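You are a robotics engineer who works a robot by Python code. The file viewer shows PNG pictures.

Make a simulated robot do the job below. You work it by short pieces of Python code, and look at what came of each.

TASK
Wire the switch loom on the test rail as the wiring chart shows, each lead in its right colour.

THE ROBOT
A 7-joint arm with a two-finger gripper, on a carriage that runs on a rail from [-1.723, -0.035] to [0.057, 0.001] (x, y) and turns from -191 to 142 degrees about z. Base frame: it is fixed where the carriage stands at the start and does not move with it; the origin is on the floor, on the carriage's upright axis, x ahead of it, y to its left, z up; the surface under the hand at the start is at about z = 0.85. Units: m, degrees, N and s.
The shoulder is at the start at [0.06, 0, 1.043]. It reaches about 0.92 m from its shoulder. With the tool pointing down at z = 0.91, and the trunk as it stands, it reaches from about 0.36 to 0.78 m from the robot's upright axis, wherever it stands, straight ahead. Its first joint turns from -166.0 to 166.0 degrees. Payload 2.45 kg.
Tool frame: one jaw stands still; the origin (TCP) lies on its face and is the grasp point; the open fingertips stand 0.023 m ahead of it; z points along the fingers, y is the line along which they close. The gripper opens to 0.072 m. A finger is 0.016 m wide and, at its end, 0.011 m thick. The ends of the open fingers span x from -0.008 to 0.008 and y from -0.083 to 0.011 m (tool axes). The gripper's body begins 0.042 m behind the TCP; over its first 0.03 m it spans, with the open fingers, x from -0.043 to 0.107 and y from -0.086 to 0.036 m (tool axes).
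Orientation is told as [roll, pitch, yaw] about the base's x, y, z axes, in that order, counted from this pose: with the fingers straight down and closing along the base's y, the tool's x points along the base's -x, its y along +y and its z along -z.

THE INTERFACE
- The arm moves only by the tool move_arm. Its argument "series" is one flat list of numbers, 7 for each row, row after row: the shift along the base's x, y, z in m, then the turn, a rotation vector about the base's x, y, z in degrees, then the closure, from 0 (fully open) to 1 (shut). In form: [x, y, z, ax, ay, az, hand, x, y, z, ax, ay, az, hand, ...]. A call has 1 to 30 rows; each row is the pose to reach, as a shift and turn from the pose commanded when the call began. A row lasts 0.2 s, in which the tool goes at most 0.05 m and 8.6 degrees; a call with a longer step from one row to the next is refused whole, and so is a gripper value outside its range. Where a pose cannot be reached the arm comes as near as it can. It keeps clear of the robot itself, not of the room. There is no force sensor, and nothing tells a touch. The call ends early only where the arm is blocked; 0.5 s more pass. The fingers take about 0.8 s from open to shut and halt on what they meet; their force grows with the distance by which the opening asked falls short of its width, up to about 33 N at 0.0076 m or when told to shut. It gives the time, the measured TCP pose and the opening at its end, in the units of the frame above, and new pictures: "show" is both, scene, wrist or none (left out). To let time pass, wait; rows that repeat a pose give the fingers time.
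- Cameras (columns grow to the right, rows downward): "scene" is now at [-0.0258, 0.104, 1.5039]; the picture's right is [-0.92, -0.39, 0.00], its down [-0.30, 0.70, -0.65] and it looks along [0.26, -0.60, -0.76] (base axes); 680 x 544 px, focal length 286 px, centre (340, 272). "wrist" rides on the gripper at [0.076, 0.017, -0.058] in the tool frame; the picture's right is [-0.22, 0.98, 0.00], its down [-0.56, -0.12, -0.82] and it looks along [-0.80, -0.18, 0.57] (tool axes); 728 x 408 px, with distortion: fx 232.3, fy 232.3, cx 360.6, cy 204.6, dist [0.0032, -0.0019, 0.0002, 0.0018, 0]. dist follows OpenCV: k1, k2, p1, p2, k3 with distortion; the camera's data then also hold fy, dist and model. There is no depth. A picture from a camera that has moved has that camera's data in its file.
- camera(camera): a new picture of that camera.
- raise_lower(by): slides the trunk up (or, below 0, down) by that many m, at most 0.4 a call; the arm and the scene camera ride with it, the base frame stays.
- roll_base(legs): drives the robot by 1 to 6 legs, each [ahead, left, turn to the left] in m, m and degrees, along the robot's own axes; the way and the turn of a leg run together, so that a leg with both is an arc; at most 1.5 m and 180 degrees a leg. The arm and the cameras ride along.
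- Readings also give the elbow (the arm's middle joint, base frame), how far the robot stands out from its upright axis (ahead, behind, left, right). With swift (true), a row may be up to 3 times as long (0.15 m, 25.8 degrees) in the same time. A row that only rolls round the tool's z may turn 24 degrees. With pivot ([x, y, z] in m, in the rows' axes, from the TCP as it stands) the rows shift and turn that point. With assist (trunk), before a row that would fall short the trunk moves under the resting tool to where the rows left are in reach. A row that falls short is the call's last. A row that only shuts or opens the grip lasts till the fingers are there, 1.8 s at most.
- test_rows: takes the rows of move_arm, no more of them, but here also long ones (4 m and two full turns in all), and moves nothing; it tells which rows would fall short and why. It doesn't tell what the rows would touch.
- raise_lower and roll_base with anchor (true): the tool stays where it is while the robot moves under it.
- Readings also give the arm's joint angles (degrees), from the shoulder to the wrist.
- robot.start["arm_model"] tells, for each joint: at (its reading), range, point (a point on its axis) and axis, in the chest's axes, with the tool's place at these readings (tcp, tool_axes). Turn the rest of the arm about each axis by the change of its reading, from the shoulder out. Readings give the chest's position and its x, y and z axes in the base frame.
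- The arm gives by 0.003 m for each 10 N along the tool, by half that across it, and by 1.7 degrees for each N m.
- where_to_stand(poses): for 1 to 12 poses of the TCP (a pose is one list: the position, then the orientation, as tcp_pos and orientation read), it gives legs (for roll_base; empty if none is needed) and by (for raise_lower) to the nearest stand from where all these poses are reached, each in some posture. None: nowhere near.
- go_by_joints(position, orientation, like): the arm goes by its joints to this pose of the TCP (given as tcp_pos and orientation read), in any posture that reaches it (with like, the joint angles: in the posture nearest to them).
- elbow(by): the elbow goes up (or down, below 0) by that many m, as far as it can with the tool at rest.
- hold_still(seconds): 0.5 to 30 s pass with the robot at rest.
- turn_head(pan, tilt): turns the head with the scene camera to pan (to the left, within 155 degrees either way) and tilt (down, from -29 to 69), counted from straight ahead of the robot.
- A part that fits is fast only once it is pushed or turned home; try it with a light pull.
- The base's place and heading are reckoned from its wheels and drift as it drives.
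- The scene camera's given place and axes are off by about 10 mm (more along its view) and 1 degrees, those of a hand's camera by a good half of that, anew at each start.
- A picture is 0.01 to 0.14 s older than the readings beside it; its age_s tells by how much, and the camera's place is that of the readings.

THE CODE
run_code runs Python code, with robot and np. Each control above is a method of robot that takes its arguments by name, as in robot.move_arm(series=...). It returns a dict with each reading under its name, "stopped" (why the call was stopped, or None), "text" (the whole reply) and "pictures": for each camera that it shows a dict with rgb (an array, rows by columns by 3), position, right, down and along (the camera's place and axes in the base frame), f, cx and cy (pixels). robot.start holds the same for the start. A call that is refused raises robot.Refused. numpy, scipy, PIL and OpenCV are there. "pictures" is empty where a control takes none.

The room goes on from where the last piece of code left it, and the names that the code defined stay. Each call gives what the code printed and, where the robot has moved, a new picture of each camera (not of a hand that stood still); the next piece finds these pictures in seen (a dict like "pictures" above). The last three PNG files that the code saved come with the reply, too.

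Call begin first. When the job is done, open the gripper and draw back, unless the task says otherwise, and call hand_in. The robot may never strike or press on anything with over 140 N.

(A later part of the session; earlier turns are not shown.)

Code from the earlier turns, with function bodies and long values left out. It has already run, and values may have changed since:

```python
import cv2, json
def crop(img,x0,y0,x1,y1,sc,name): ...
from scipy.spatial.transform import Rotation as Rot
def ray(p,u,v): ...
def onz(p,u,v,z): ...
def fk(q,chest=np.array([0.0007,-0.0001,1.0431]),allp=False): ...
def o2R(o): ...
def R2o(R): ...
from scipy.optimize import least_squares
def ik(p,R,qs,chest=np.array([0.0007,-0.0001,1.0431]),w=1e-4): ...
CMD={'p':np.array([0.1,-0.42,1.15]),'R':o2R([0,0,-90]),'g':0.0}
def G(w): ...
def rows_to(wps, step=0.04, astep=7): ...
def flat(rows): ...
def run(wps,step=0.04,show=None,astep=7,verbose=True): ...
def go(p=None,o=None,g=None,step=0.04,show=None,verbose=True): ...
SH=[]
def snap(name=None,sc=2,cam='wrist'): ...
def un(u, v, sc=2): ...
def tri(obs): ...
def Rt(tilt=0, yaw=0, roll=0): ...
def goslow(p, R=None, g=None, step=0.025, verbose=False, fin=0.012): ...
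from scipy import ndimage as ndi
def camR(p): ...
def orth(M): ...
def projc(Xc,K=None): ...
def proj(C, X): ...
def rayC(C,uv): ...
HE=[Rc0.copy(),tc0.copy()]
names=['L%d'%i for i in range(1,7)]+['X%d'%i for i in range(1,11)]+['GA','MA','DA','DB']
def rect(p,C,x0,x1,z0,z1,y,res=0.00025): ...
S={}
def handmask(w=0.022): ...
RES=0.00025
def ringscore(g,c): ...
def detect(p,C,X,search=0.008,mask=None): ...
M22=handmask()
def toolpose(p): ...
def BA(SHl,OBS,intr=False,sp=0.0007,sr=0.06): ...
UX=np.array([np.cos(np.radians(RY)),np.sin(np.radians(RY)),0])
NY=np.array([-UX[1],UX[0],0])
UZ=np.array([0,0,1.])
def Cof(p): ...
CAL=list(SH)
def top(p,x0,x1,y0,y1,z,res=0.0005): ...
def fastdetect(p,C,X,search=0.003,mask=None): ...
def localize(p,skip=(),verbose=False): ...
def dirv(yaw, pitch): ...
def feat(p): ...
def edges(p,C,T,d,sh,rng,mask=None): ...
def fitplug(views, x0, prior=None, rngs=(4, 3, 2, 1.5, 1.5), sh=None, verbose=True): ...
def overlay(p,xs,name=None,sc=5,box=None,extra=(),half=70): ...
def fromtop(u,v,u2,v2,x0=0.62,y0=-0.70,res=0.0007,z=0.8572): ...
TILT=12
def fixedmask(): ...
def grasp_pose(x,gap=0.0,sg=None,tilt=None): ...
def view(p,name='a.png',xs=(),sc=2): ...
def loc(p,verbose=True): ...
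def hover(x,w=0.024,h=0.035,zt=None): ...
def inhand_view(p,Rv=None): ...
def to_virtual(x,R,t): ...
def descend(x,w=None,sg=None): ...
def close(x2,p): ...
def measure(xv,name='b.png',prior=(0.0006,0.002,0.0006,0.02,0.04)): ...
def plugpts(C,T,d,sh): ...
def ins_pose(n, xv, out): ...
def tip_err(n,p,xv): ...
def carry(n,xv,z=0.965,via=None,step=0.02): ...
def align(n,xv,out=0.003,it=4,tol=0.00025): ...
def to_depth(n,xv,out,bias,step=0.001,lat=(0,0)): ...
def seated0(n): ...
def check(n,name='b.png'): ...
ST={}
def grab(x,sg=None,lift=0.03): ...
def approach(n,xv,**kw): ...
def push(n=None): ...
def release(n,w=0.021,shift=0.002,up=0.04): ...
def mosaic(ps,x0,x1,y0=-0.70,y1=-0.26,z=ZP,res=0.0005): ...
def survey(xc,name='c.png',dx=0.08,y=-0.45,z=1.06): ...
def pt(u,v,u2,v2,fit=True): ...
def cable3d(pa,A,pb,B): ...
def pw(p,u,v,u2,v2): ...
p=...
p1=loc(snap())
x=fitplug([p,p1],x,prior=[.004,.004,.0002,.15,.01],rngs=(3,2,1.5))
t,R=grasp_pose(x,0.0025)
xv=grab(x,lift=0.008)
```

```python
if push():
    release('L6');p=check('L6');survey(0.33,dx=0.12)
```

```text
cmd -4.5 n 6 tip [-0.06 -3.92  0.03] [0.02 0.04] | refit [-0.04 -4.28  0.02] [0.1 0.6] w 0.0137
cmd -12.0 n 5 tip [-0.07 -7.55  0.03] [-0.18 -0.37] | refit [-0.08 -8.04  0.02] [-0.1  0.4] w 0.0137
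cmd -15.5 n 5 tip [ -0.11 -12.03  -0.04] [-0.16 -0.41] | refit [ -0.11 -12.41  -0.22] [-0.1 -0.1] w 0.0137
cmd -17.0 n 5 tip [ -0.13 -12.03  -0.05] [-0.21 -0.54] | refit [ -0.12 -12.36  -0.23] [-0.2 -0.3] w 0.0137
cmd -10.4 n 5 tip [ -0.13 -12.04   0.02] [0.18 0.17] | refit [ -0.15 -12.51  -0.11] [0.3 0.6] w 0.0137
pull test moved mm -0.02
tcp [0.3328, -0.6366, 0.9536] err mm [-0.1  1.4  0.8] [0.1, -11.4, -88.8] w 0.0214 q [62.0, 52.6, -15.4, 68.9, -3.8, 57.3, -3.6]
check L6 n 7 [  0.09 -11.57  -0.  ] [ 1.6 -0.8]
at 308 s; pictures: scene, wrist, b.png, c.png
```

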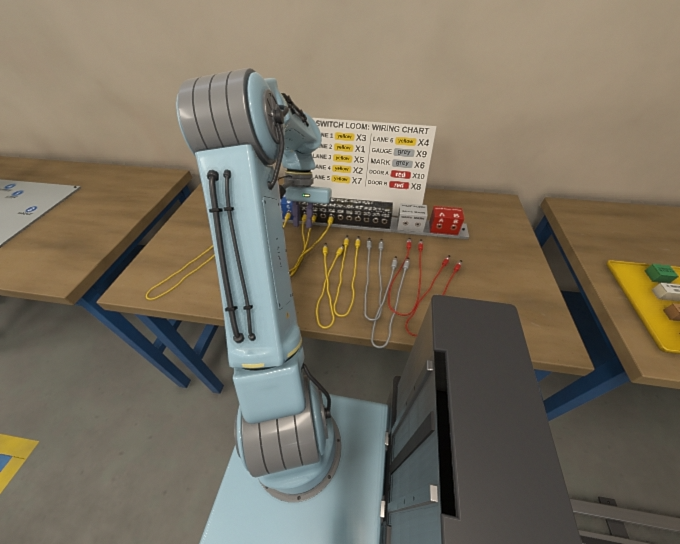

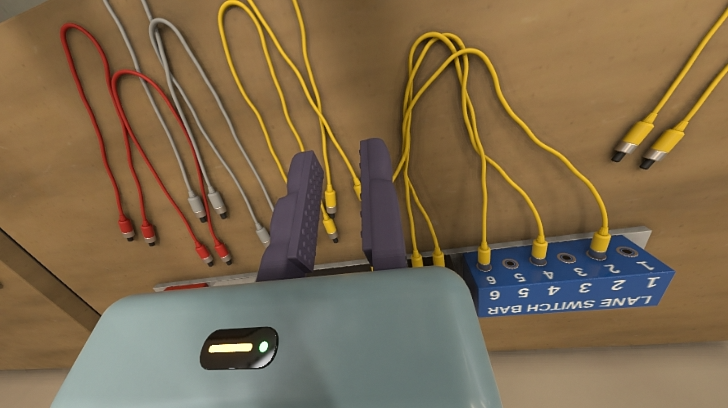

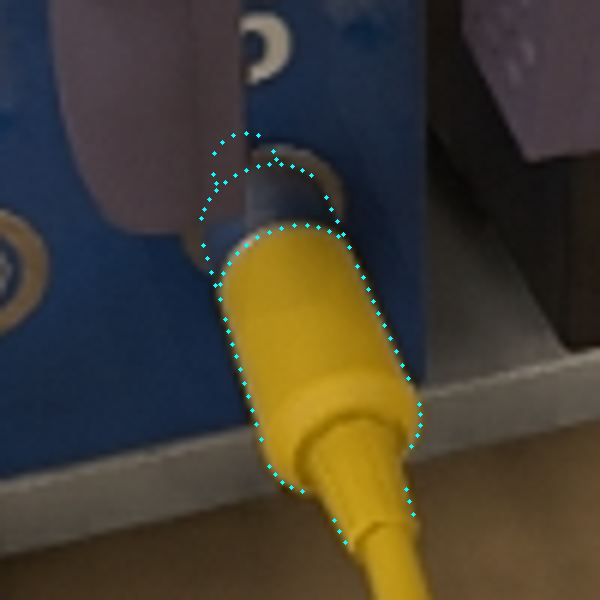

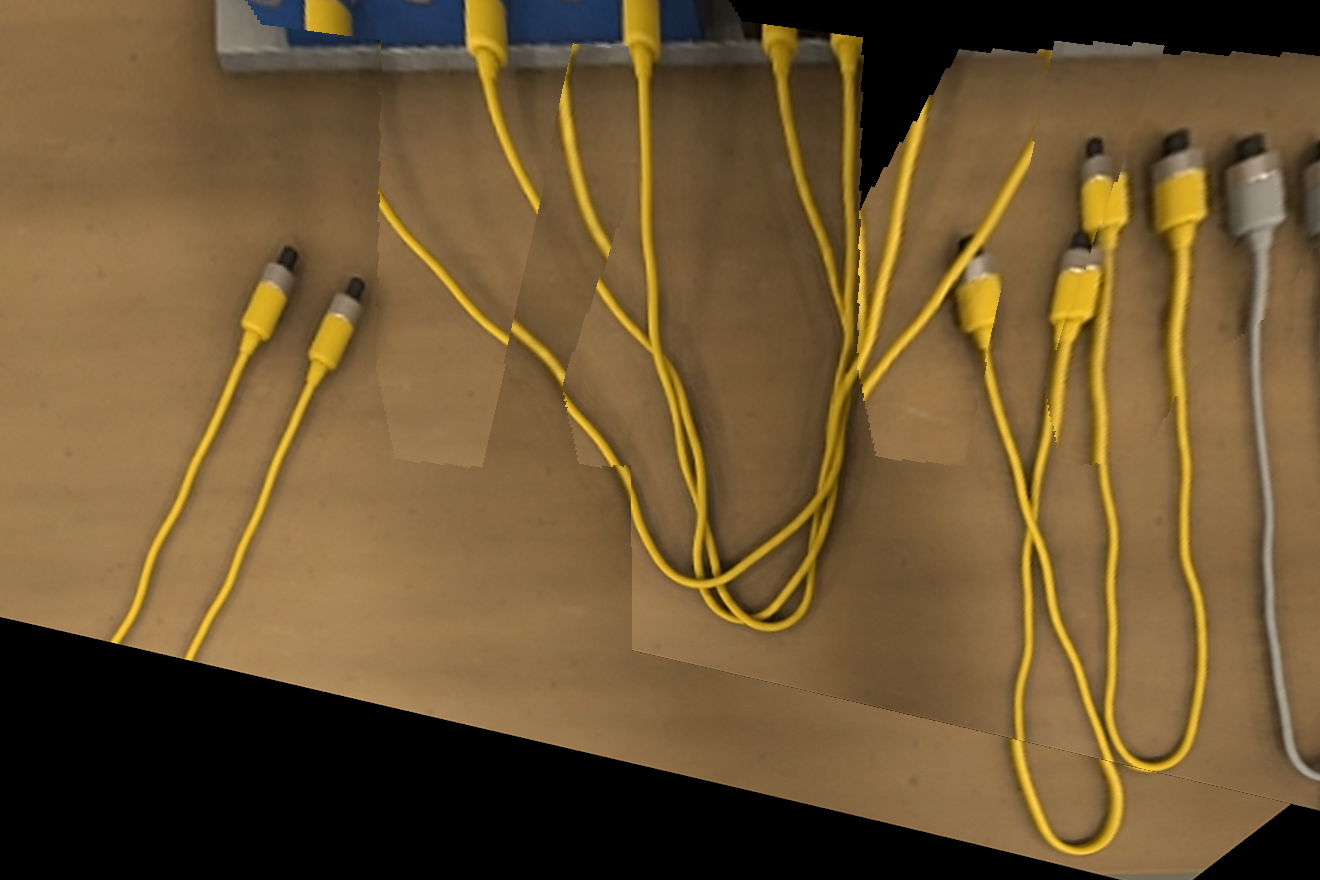

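```python
x=pt(291,247,257,338)
x,p=hover(x,w=0.021)
xv=grab(x)
if xv is not None: approach('L1',xv,z=0.92)
```

```text
plug tip [ 0.5142 -0.5746  0.8565] yaw,pitch [-25.2   0.3] n 142 med px 0.2
loc [] res 0.0 tool-cmd mm [-0.76 -0.29  0.52]
plug tip [ 0.5137 -0.5751  0.8567] yaw,pitch [-24.7  -0.1] n 70 med px 0.1
tcp [0.5384, -0.5443, 0.8746] err mm [-0.2  0.6 -0.2] [0.0, -12.3, -114.9] w 0.0214 q [37.2, 66.4, -27.9, 57.5, -0.2, 64.4, 39.8]
loc [] res 0.0 tool-cmd mm [ 0.28  0.64 -0.22]
plug tip [ 0.5146 -0.574   0.8565] yaw,pitch [-24.4   0. ] n 50 med px 0.13
in tool [ -9.44 -37.13 -18.31]
tcp [0.537, -0.5432, 0.8745] err mm [-0.1  1.  -0.3] [-0.2, -12.2, -114.4] w 0.0133 q [37.3, 65.9, -27.7, 58.7, 0.0, 63.5, 39.3]
plug tip [-0.0062 -0.0372 -0.0182] yaw,pitch [0.3 0.3] n 37 med px 0.07
tcp [0.5014, -0.6285, 0.9139] err mm [ 0.2 -1.6  1.4] [-0.2, -11.9, -89.2] w 0.0133 q [50.3, 68.7, -19.7, 41.6, -6.6, 72.2, 7.7]
plug tip [-0.0064 -0.0373 -0.0181] yaw,pitch [0.1 0.7] n 39 med px 0.1
cmd 4.0 n 1 tip [ 1.16  4.56 -0.49] [0.17 0.11] | refit [ 1.21  4.38 -0.36] [0.4 0.5] w 0.0133
cmd 2.5 n 1 tip [-0.13  2.98 -0.01] [0.08 0.05] | refit [-0.11  2.91 -0.02] [0.2 0.1] w 0.0133
bias [-0.09 -0.34  0.02]
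at 324 s; pictures: scene, wrist, b.png, a.png
```

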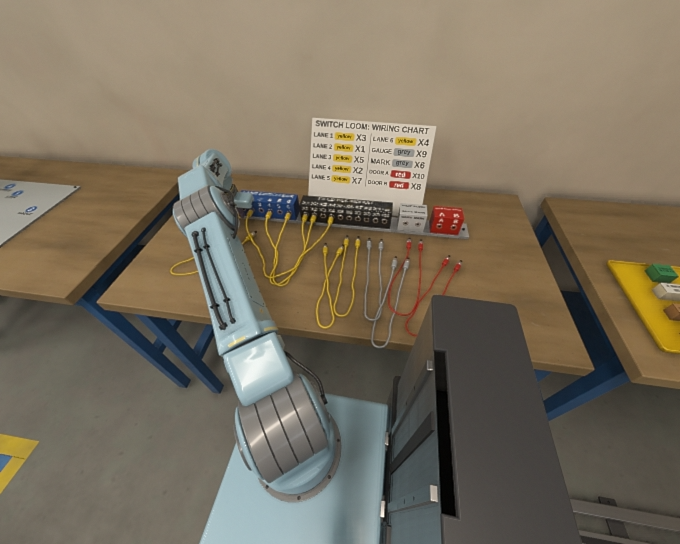

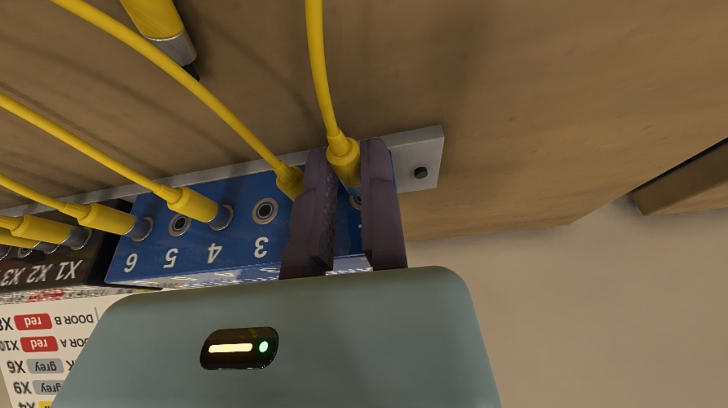

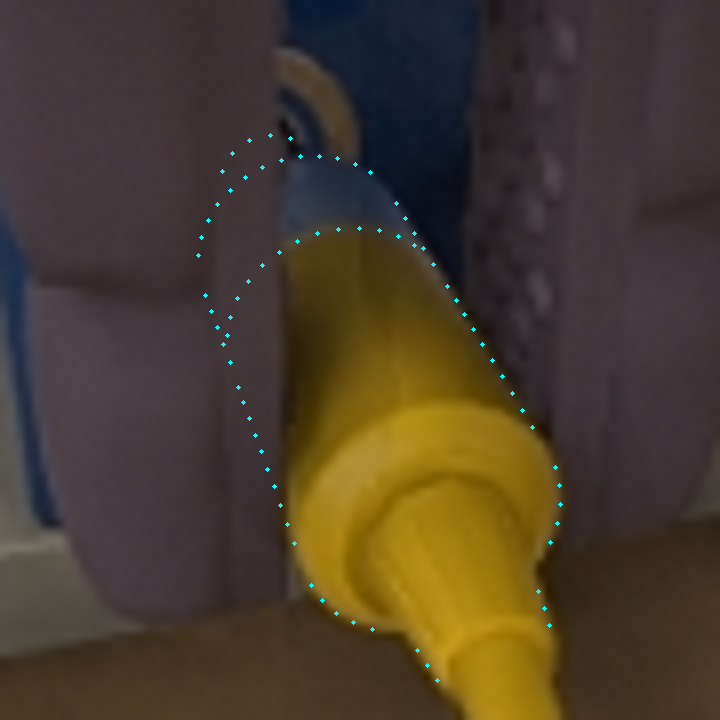

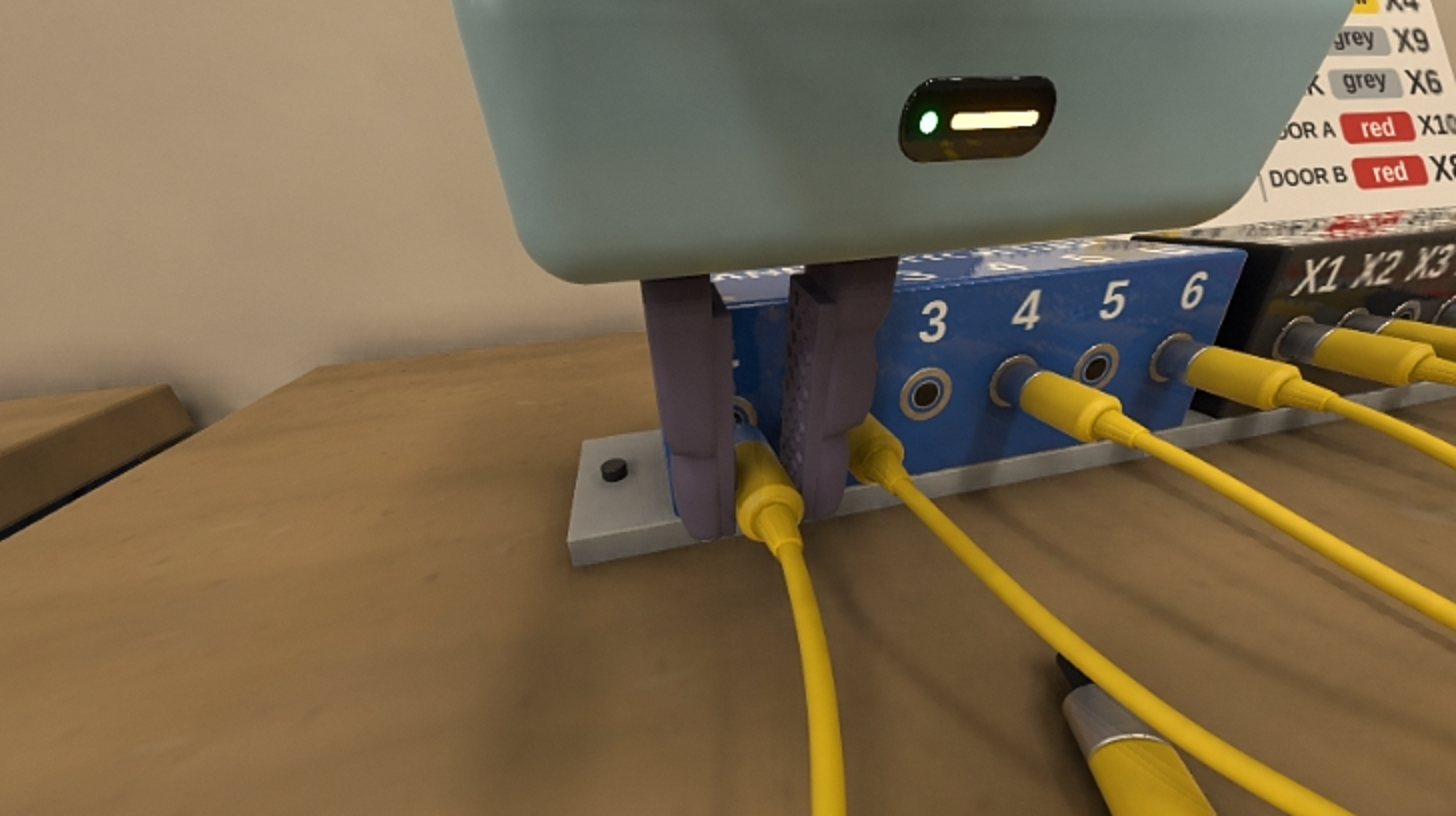

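```python
def rpatch(p,C,Xc_,hw,hh,res=RES):
    a=np.arange(-round(hw/res),round(hw/res)+1)*res;b=np.arange(-round(hh/res),round(hh/res)+1)*res
    X=Xc_-a[None,:,None]*UX-b[:,None,None]*UZ
    if (((X-C[1])@C[0])[...,2]<0.03).any(): return None,None
    Xc=(Xc_-C[1])@C[0]
    if abs(Xc[0]/Xc[2])>1.6 or abs(Xc[1]/Xc[2])>0.9: return None,None
    uv=proj(C,X).astype(np.float32)
    if uv[...,0].min()<1 or uv[...,0].max()>726 or uv[...,1].min()<1 or uv[...,1].max()>406: return None,None
    if 'gr' not in p: p['gr']=p['rgb'][...,1].astype(np.float32)
    return cv2.remap(p['gr'],uv[...,0],uv[...,1],cv2.INTER_CUBIC),uv
HW,HH=0.013,0.009
def hp(a): return ndi.gaussian_filter(a,1.5)-ndi.gaussian_filter(a,10)
def lmatch(p,C,Xl,T,M,sr=0.003):
    a,uv=rpatch(p,C,Xl,HW+sr,HH+sr)
    if a is None: return None
    k=round(sr/RES);u=uv[k:-k,k:-k].round().astype(int)
    if M[u[...,1],u[...,0]].any(): return None
    c=cv2.matchTemplate(hp(a),T,cv2.TM_CCOEFF_NORMED);j,i=np.unravel_index(c.argmax(),c.shape)
    if min(i,j)==0 or j==c.shape[0]-1 or i==c.shape[1]-1: return None
    di=0.5*(c[j,i-1]-c[j,i+1])/(c[j,i-1]-2*c[j,i]+c[j,i+1]);dj=0.5*(c[j-1,i]-c[j+1,i])/(c[j-1,i]-2*c[j,i]+c[j+1,i])
    return proj(C,Xl-(i+di-k)*RES*UX-(j+dj-k)*RES*UZ),c[j,i]
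LAB={}
for n in names:
    Xl=S[n]+UZ*0.024-NY*0.0003;best=None
    for p_ in CAL:
        a,uv=rpatch(p_,p_['C'],Xl,HW+0.003,HH+0.003)
        if a is None: continue
        u=uv[12:-12,12:-12].round().astype(int)
        if M22[u[...,1],u[...,0]].any(): continue
        ar=cv2.contourArea(uv[[0,0,-1,-1],[0,-1,-1,0]])
        if best is None or ar>best[0]: best=(ar,hp(a)[12:-12,12:-12].copy(),p_)
    if best is None: print(n,'none');continue
    ob=[(p_,m[0]) for p_ in CAL if np.linalg.norm(p_['C'][1]-Xl)<0.33 for m in [lmatch(p_,p_['C'],Xl,best[1],M22)] if m is not None and m[1]>0.85]
    r_=least_squares(lambda d:np.r_[np.concatenate([proj(p_['C'],Xl+d*1e-3)-u for p_,u in ob]),d*0.03],np.zeros(3))
    LAB[n]=(Xl,best[1],Xl+r_.x*1e-3);print(n,len(ob),r_.x.round(2),abs(r_.fun[:-3]).max().round(2))
def localize(p,skip=(),verbose=False):
    p.pop('C',None); C=Cof(p); M=handmask(p['w']); ob=[];lb=[]
    for n in sorted(names,key=lambda n:np.linalg.norm(S[n]-C[1])):
        if np.linalg.norm(S[n]-C[1])>0.36: continue
        if n in LAB:
            m=lmatch(p,C,LAB[n][0],LAB[n][1],M)
            if m is not None and m[1]>0.85: lb.append((n,m[0]))
        if n in skip or len(ob)>=5: continue
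        d=fastdetect(p,C,S[n],0.0024,M)
        if d is not None and d[1]>0.7: ob.append((n,d[0]))
    R,t=toolpose(p)
    def cam(x):
        Rr=Rot.from_rotvec(x[:3]).as_matrix()@R;tt=t+x[3:];return Rr,tt,(Rr@HE[0],tt+Rr@HE[1])
    x=np.zeros(6);e=np.zeros(1)
    if ob or lb:
        X=np.array([S[n] for n,_ in ob]+[LAB[n][2] for n,_ in lb]);uv=np.array([u for _,u in ob+lb]);sg=np.array([0.06]*len(ob)+[0.1]*len(lb))[:,None]
        r_=least_squares(lambda x:np.r_[((proj(cam(x)[2],X)-uv)/sg).ravel(),x[:3]/np.radians(0.04),x[3:]/0.0006],x,loss='soft_l1',f_scale=2,x_scale=1e-3);x=r_.x;e=r_.fun[:-6].reshape(-1,2)*sg
    p['Rl'],p['tl'],p['C']=cam(x);p['nob']=(len(ob),len(lb))
    if verbose: print('loc',p['nob'],'res',abs(e).max().round(2),'tool-cmd mm',((p['tl']-p['cmd']['p'])*1e3).round(2))
    return p
B=[]
for p_ in SH[-3:]: loc(p_);B.append(p_['tl']-p_['cmd']['p'])
ST['bias']=np.mean(B,0);print(ST['bias'])
```

```text
L1 2 [-0.38  0.82  0.27] 0.08
L2 3 [ 0.05 -0.06 -0.01] 0.06
L3 2 [ 0.04 -0.06 -0.04] 0.06
L4 2 [-0.02  0.04  0.  ] 0.03
L5 4 [-0.01  0.02  0.  ] 0.05
L6 6 [ 0.02  0.01 -0.07] 0.09
X1 8 [ 0.02 -0.02 -0.01] 0.06
X2 8 [-0.02  0.03  0.  ] 0.06
X3 6 [ 0.03 -0.04 -0.03] 0.04
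X4 9 [-0.01  0.01 -0.01] 0.07
X5 7 [-0.01  0.03  0.  ] 0.04
X6 5 [-0.01  0.02 -0.  ] 0.09
X7 7 [-0.04  0.04  0.04] 0.04
X8 7 [-0.03  0.04  0.02] 0.1
X9 5 [-0.    0.02  0.  ] 0.09
X10 5 [ 0.05  0.02 -0.05] 0.1
GA 4 [ 0.01 -0.03 -0.01] 0.04
MA 4 [ 0.01 -0.03 -0.02] 0.02
DA 3 [ 0.01  0.06 -0.  ] 0.03
DB 3 [-0.05 -0.03 -0.01] 0.07
loc (1, 4) res 0.06 tool-cmd mm [-0.29 -0.35  0.65]
loc (1, 5) res 0.06 tool-cmd mm [ 0.28 -0.48 -0.27]
loc (1, 5) res 0.05 tool-cmd mm [-0.19  0.01  0.06]
[-6.63329637e-05 -2.72467653e-04  1.47573197e-04]
at 324 s; pictures: none, as the robot has not moved
```

```python
LAB['L1']=(LAB['L1'][0],LAB['L1'][1],LAB['L1'][0].copy())
if push():
    release('L1',w=0.020,up=0.035);p=check('L1')
    V=[]
    for p_,R_,nm in [((0.485,-0.56,0.96),Rt(0,-10),'a.png'),((0.42,-0.56,0.96),Rt(0,-5),'c.png')]:
        goslow(p_,R_,G(0.021));V.append(loc(snap(nm)));
```

```text
cmd -4.5 n (1, 5) tip [-0.14 -3.11  0.39] [0.18 0.1 ] | refit [ 0.15 -3.2   0.15] [ 0.7 -0.2] w 0.0133
cmd -12.0 n (1, 5) tip [ 0.15 -7.87  0.44] [-0.11 -0.17] | refit [ 0.26 -7.86  0.05] [ 0.1 -0.8] w 0.0133
cmd -15.5 n (1, 5) tip [  0.14 -11.97   0.32] [-0.12 -0.16] | refit [ 2.500e-01 -1.211e+01 -1.000e-02] [ 0.1 -0.5] w 0.0133
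cmd -17.0 n (1, 5) tip [  0.09 -12.19   0.21] [-0.27 -0.37] | refit [  0.12 -12.32  -0.1 ] [-0.1 -0.7] w 0.0135
cmd -10.6 n (1, 5) tip [ -0.14 -12.46   0.14] [0.37 0.45] | refit [ 1.000e-02 -1.265e+01 -4.000e-02] [0.7 0.5] w 0.0131
pull test moved mm -0.27
tcp [0.5029, -0.6347, 0.948] err mm [-0.6  0.5  0.5] [-0.2, -11.3, -88.8] w 0.0203 q [51.5, 69.4, -20.5, 33.5, -9.5, 81.7, 4.2]
check L1 n (2, 5) [  0.29 -11.42   0.  ] [ 1.6 -0.8]
loc (0, 2) res 0.01 tool-cmd mm [-0.18 -0.39 -1.28]
loc (1, 5) res 0.09 tool-cmd mm [0.58 0.03 0.23]
at 338 s; pictures: scene, wrist, b.png, a.png, c.png
```

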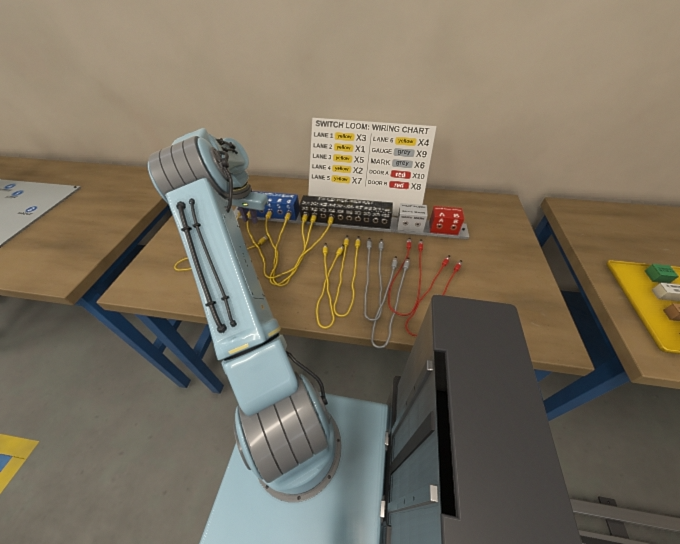

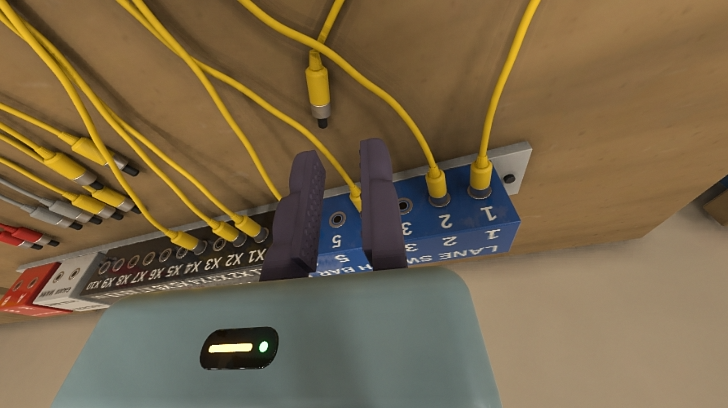

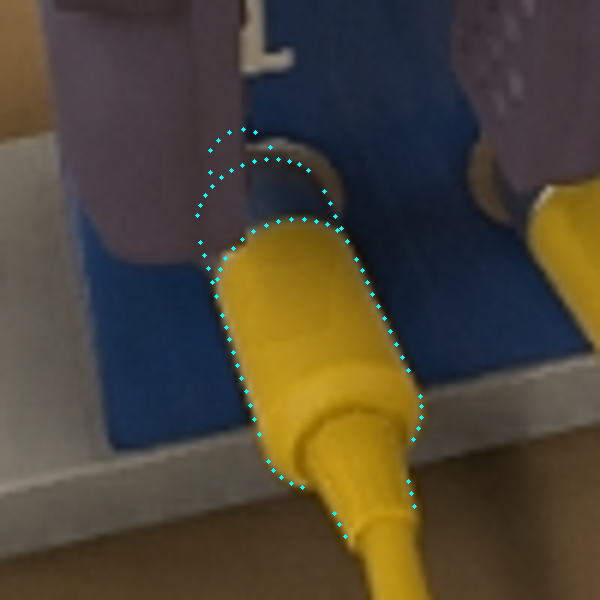

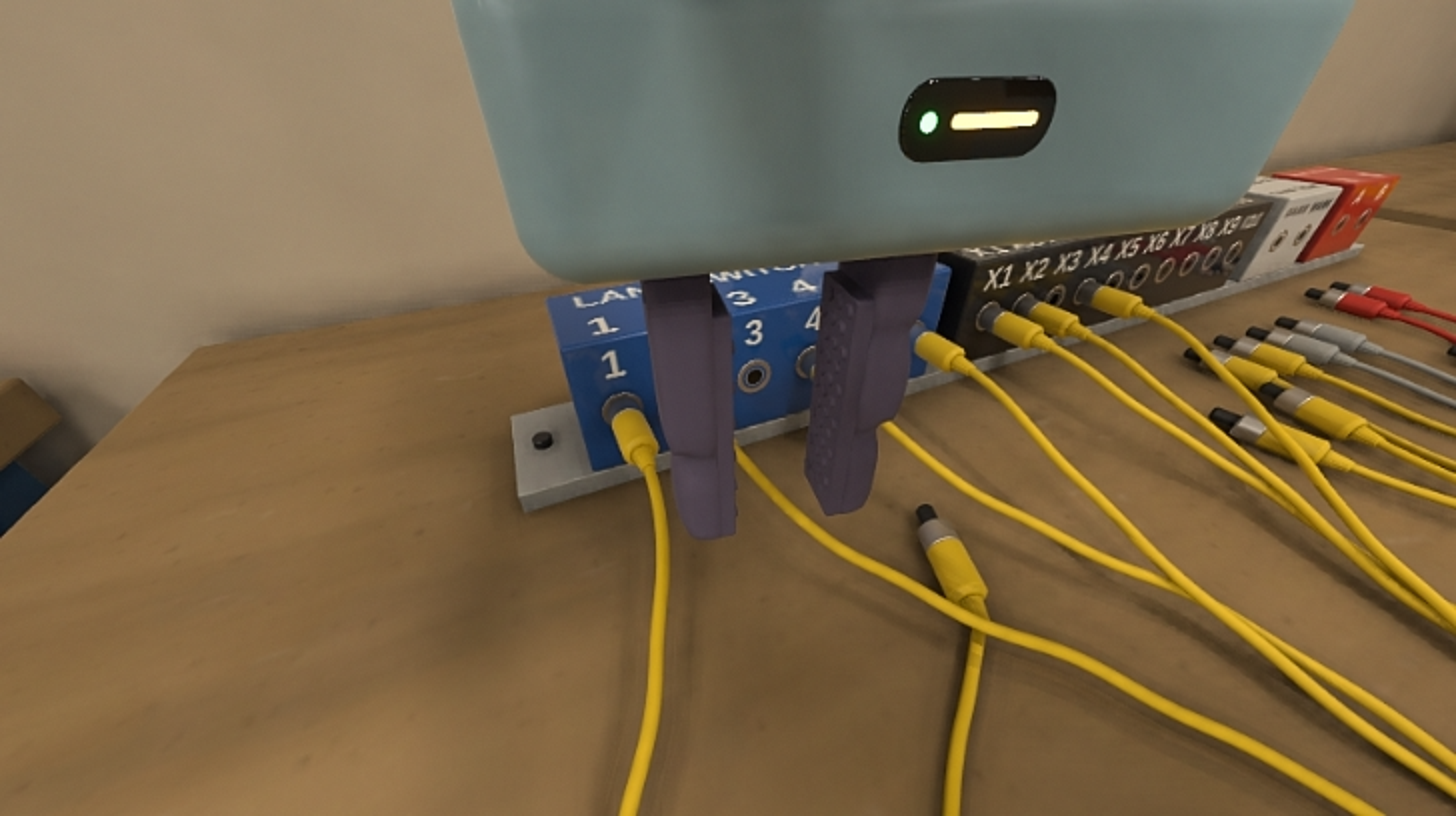

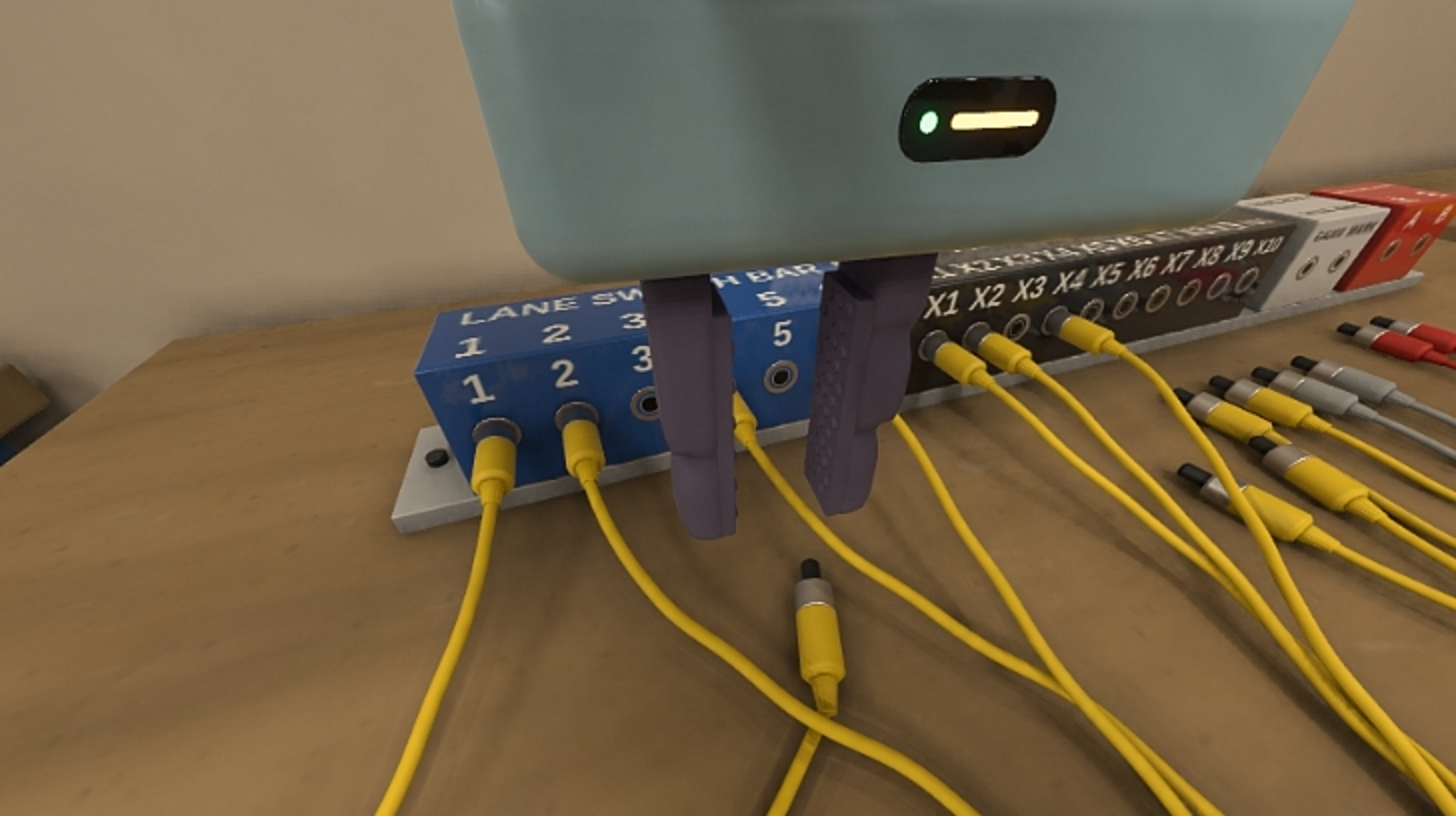

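```python
x=pw(V[1],809,568,823,688);x=fitplug(V,x,prior=[.004,.004,.0002,.15,.01],rngs=(3,2,1.5))
x,p=hover(x,w=0.021)
```

```text
plug tip [ 0.3796 -0.5897  0.8565] yaw,pitch [-19.4   0. ] n 73 med px 0.11
plug tip [ 0.3797 -0.5897  0.8566] yaw,pitch [-19.4  -0.2] n 141 med px 0.1
loc (1, 3) res 0.04 tool-cmd mm [-0.08  0.62  0.14]
plug tip [ 0.3796 -0.5901  0.8564] yaw,pitch [-19.3   0.1] n 66 med px 0.1
at 340 s; pictures: scene, wrist, a.png, b.png
```

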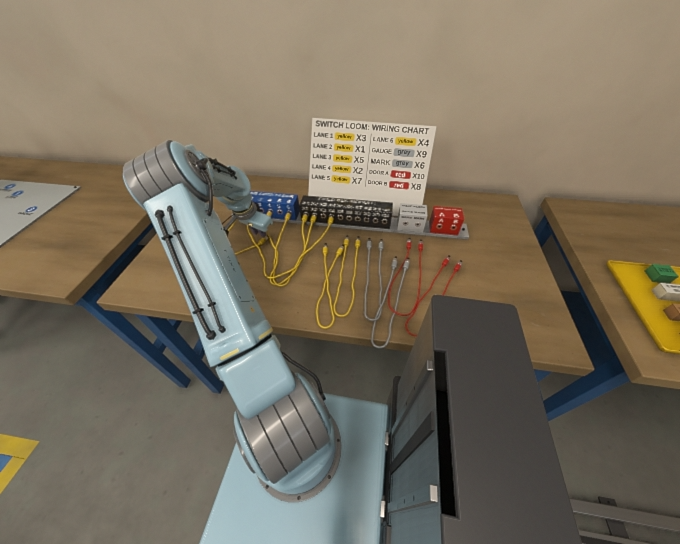

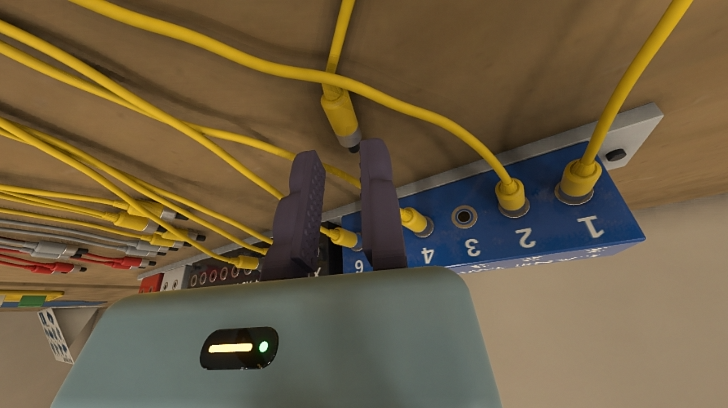

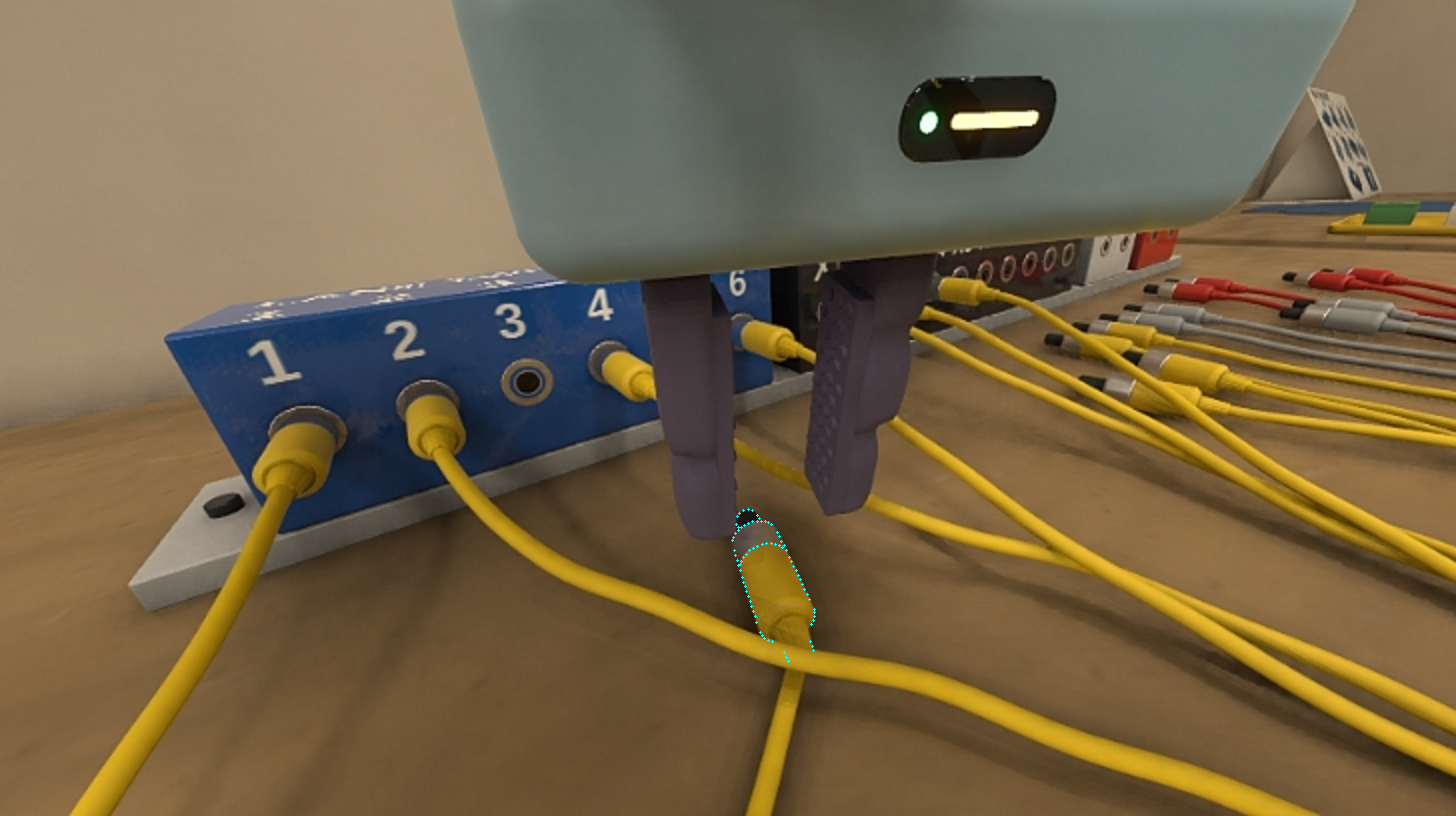

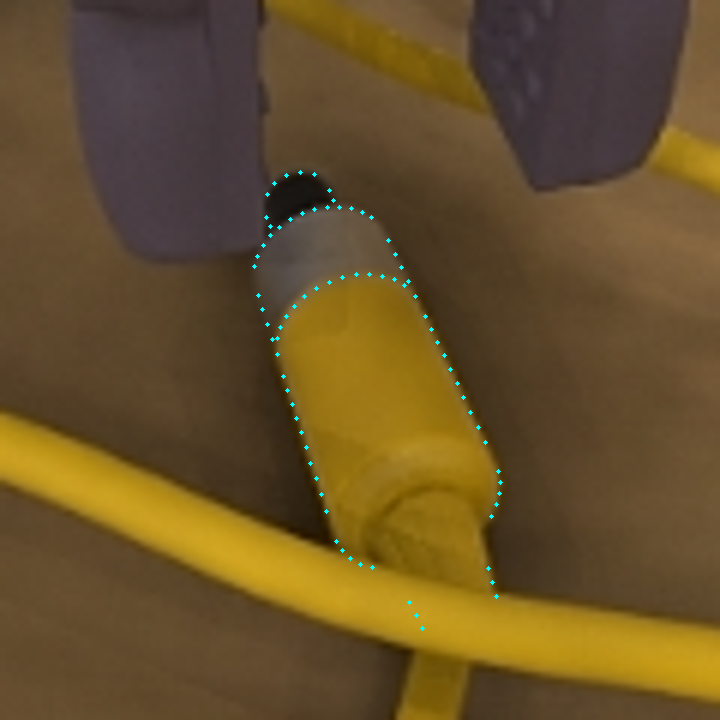

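```python
xv=grab(x,sg=0.033,lift=0.02)
if xv is not None:
    run([(np.r_[CMD['p'][:2],0.935],CMD['R'],1.0,0.01),((0.27,-0.55,0.945),Rt(TILT,-15),1.0,0.012)])
    r=robot.camera(camera='scene');crop(r['pictures']['scene']['rgb'],140,160,420,350,4,'c.png');snap('a.png')
```

```text
tcp [0.4007, -0.5587, 0.8752] err mm [-0.5  0.   0.8] [0.3, -12.2, -109.4] w 0.0203 q [46.4, 55.7, -23.5, 81.7, 5.0, 44.1, 26.7]
loc (1, 2) res 0.07 tool-cmd mm [-0.67  0.    0.15]
plug tip [ 0.3796 -0.5901  0.8565] yaw,pitch [-19.4   0.2] n 41 med px 0.09
in tool [ -9.46 -36.51 -18.1 ]
tcp [0.3989, -0.5572, 0.8752] err mm [-0.7  1.   0.8] [0.2, -12.2, -109.4] w 0.0133 q [46.4, 55.5, -23.5, 82.1, 5.1, 43.9, 26.6]
plug tip [-0.0062 -0.0371 -0.0179] yaw,pitch [0.5 1. ] n 37 med px 0.11
tcp [0.2689, -0.5499, 0.9459] err mm [-1.1  0.1  0.9] [0.0, -12.2, -104.8] w 0.0133 q [57.2, 41.7, -21.8, 96.5, 3.6, 39.9, 11.2]
at 349 s; pictures: scene, wrist, b.png, c.png, a.png
```

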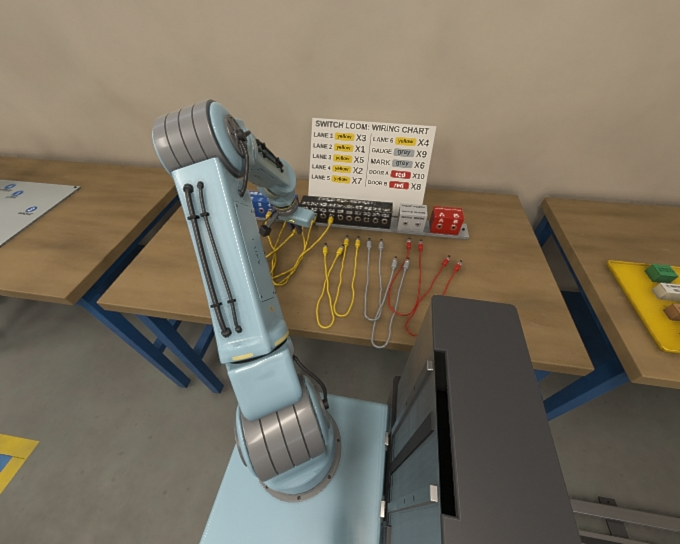

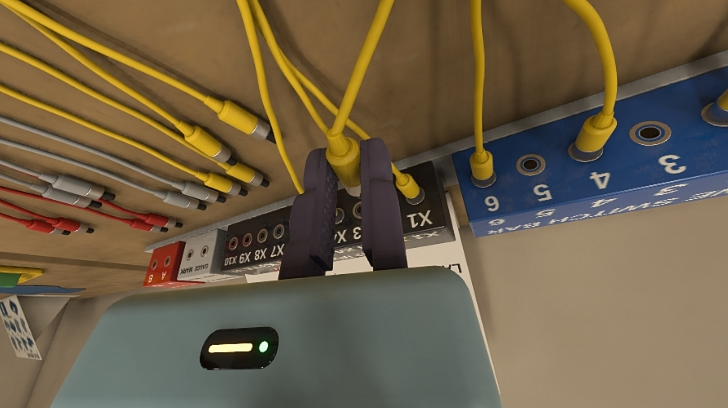

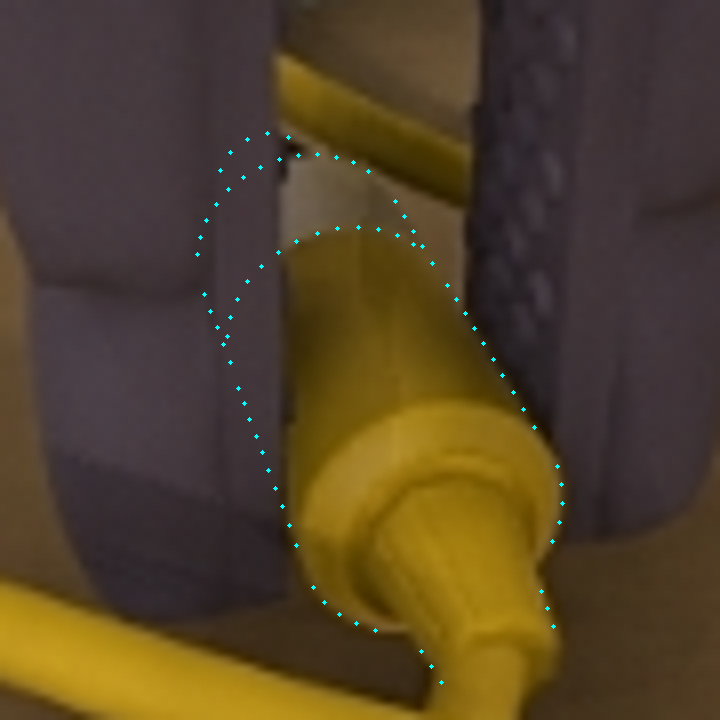

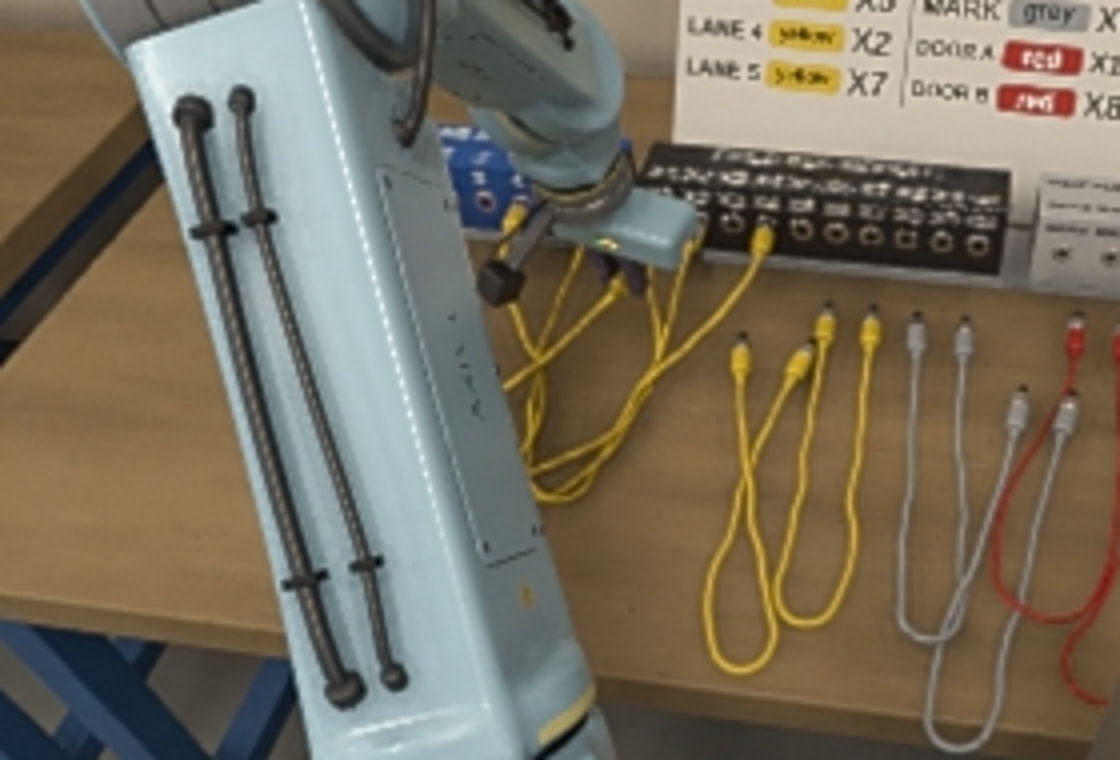

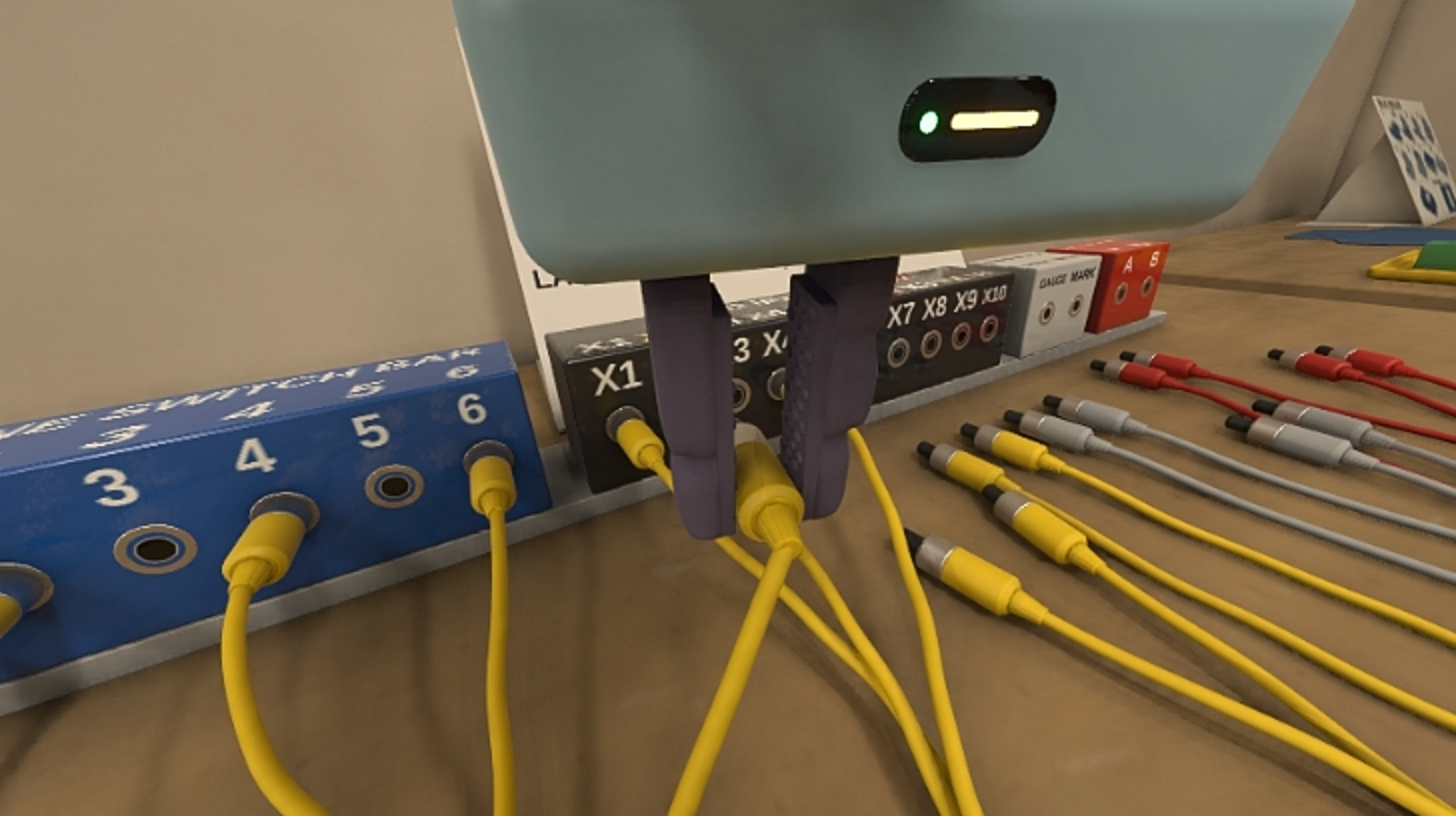

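```python
approach('X3',xv,z=0.945)
```

```text
tcp [0.2111, -0.632, 0.9113] err mm [-0.1  0.9 -1.4] [0.1, -10.9, -89.3] w 0.0133 q [73.4, 50.8, -12.2, 80.5, 0.6, 45.3, -11.7]
plug tip [-0.0063 -0.0371 -0.0178] yaw,pitch [0.2 1. ] n 39 med px 0.1
cmd 4.0 n (5, 7) tip [0.06 4.17 0.36] [-0.25 -0.04] | refit [0.05 4.39 0.17] [-0.3 -0.6] w 0.0133
cmd 2.5 n (5, 6) tip [ 0.37  2.1  -0.96] [-0.22 -0.08] | refit [ 0.37  2.25 -0.94] [-0.2 -0.2] w 0.0133
bias [-0.04  0.49 -0.14]
at 353 s; pictures: scene, wrist, b.png, a.png
```

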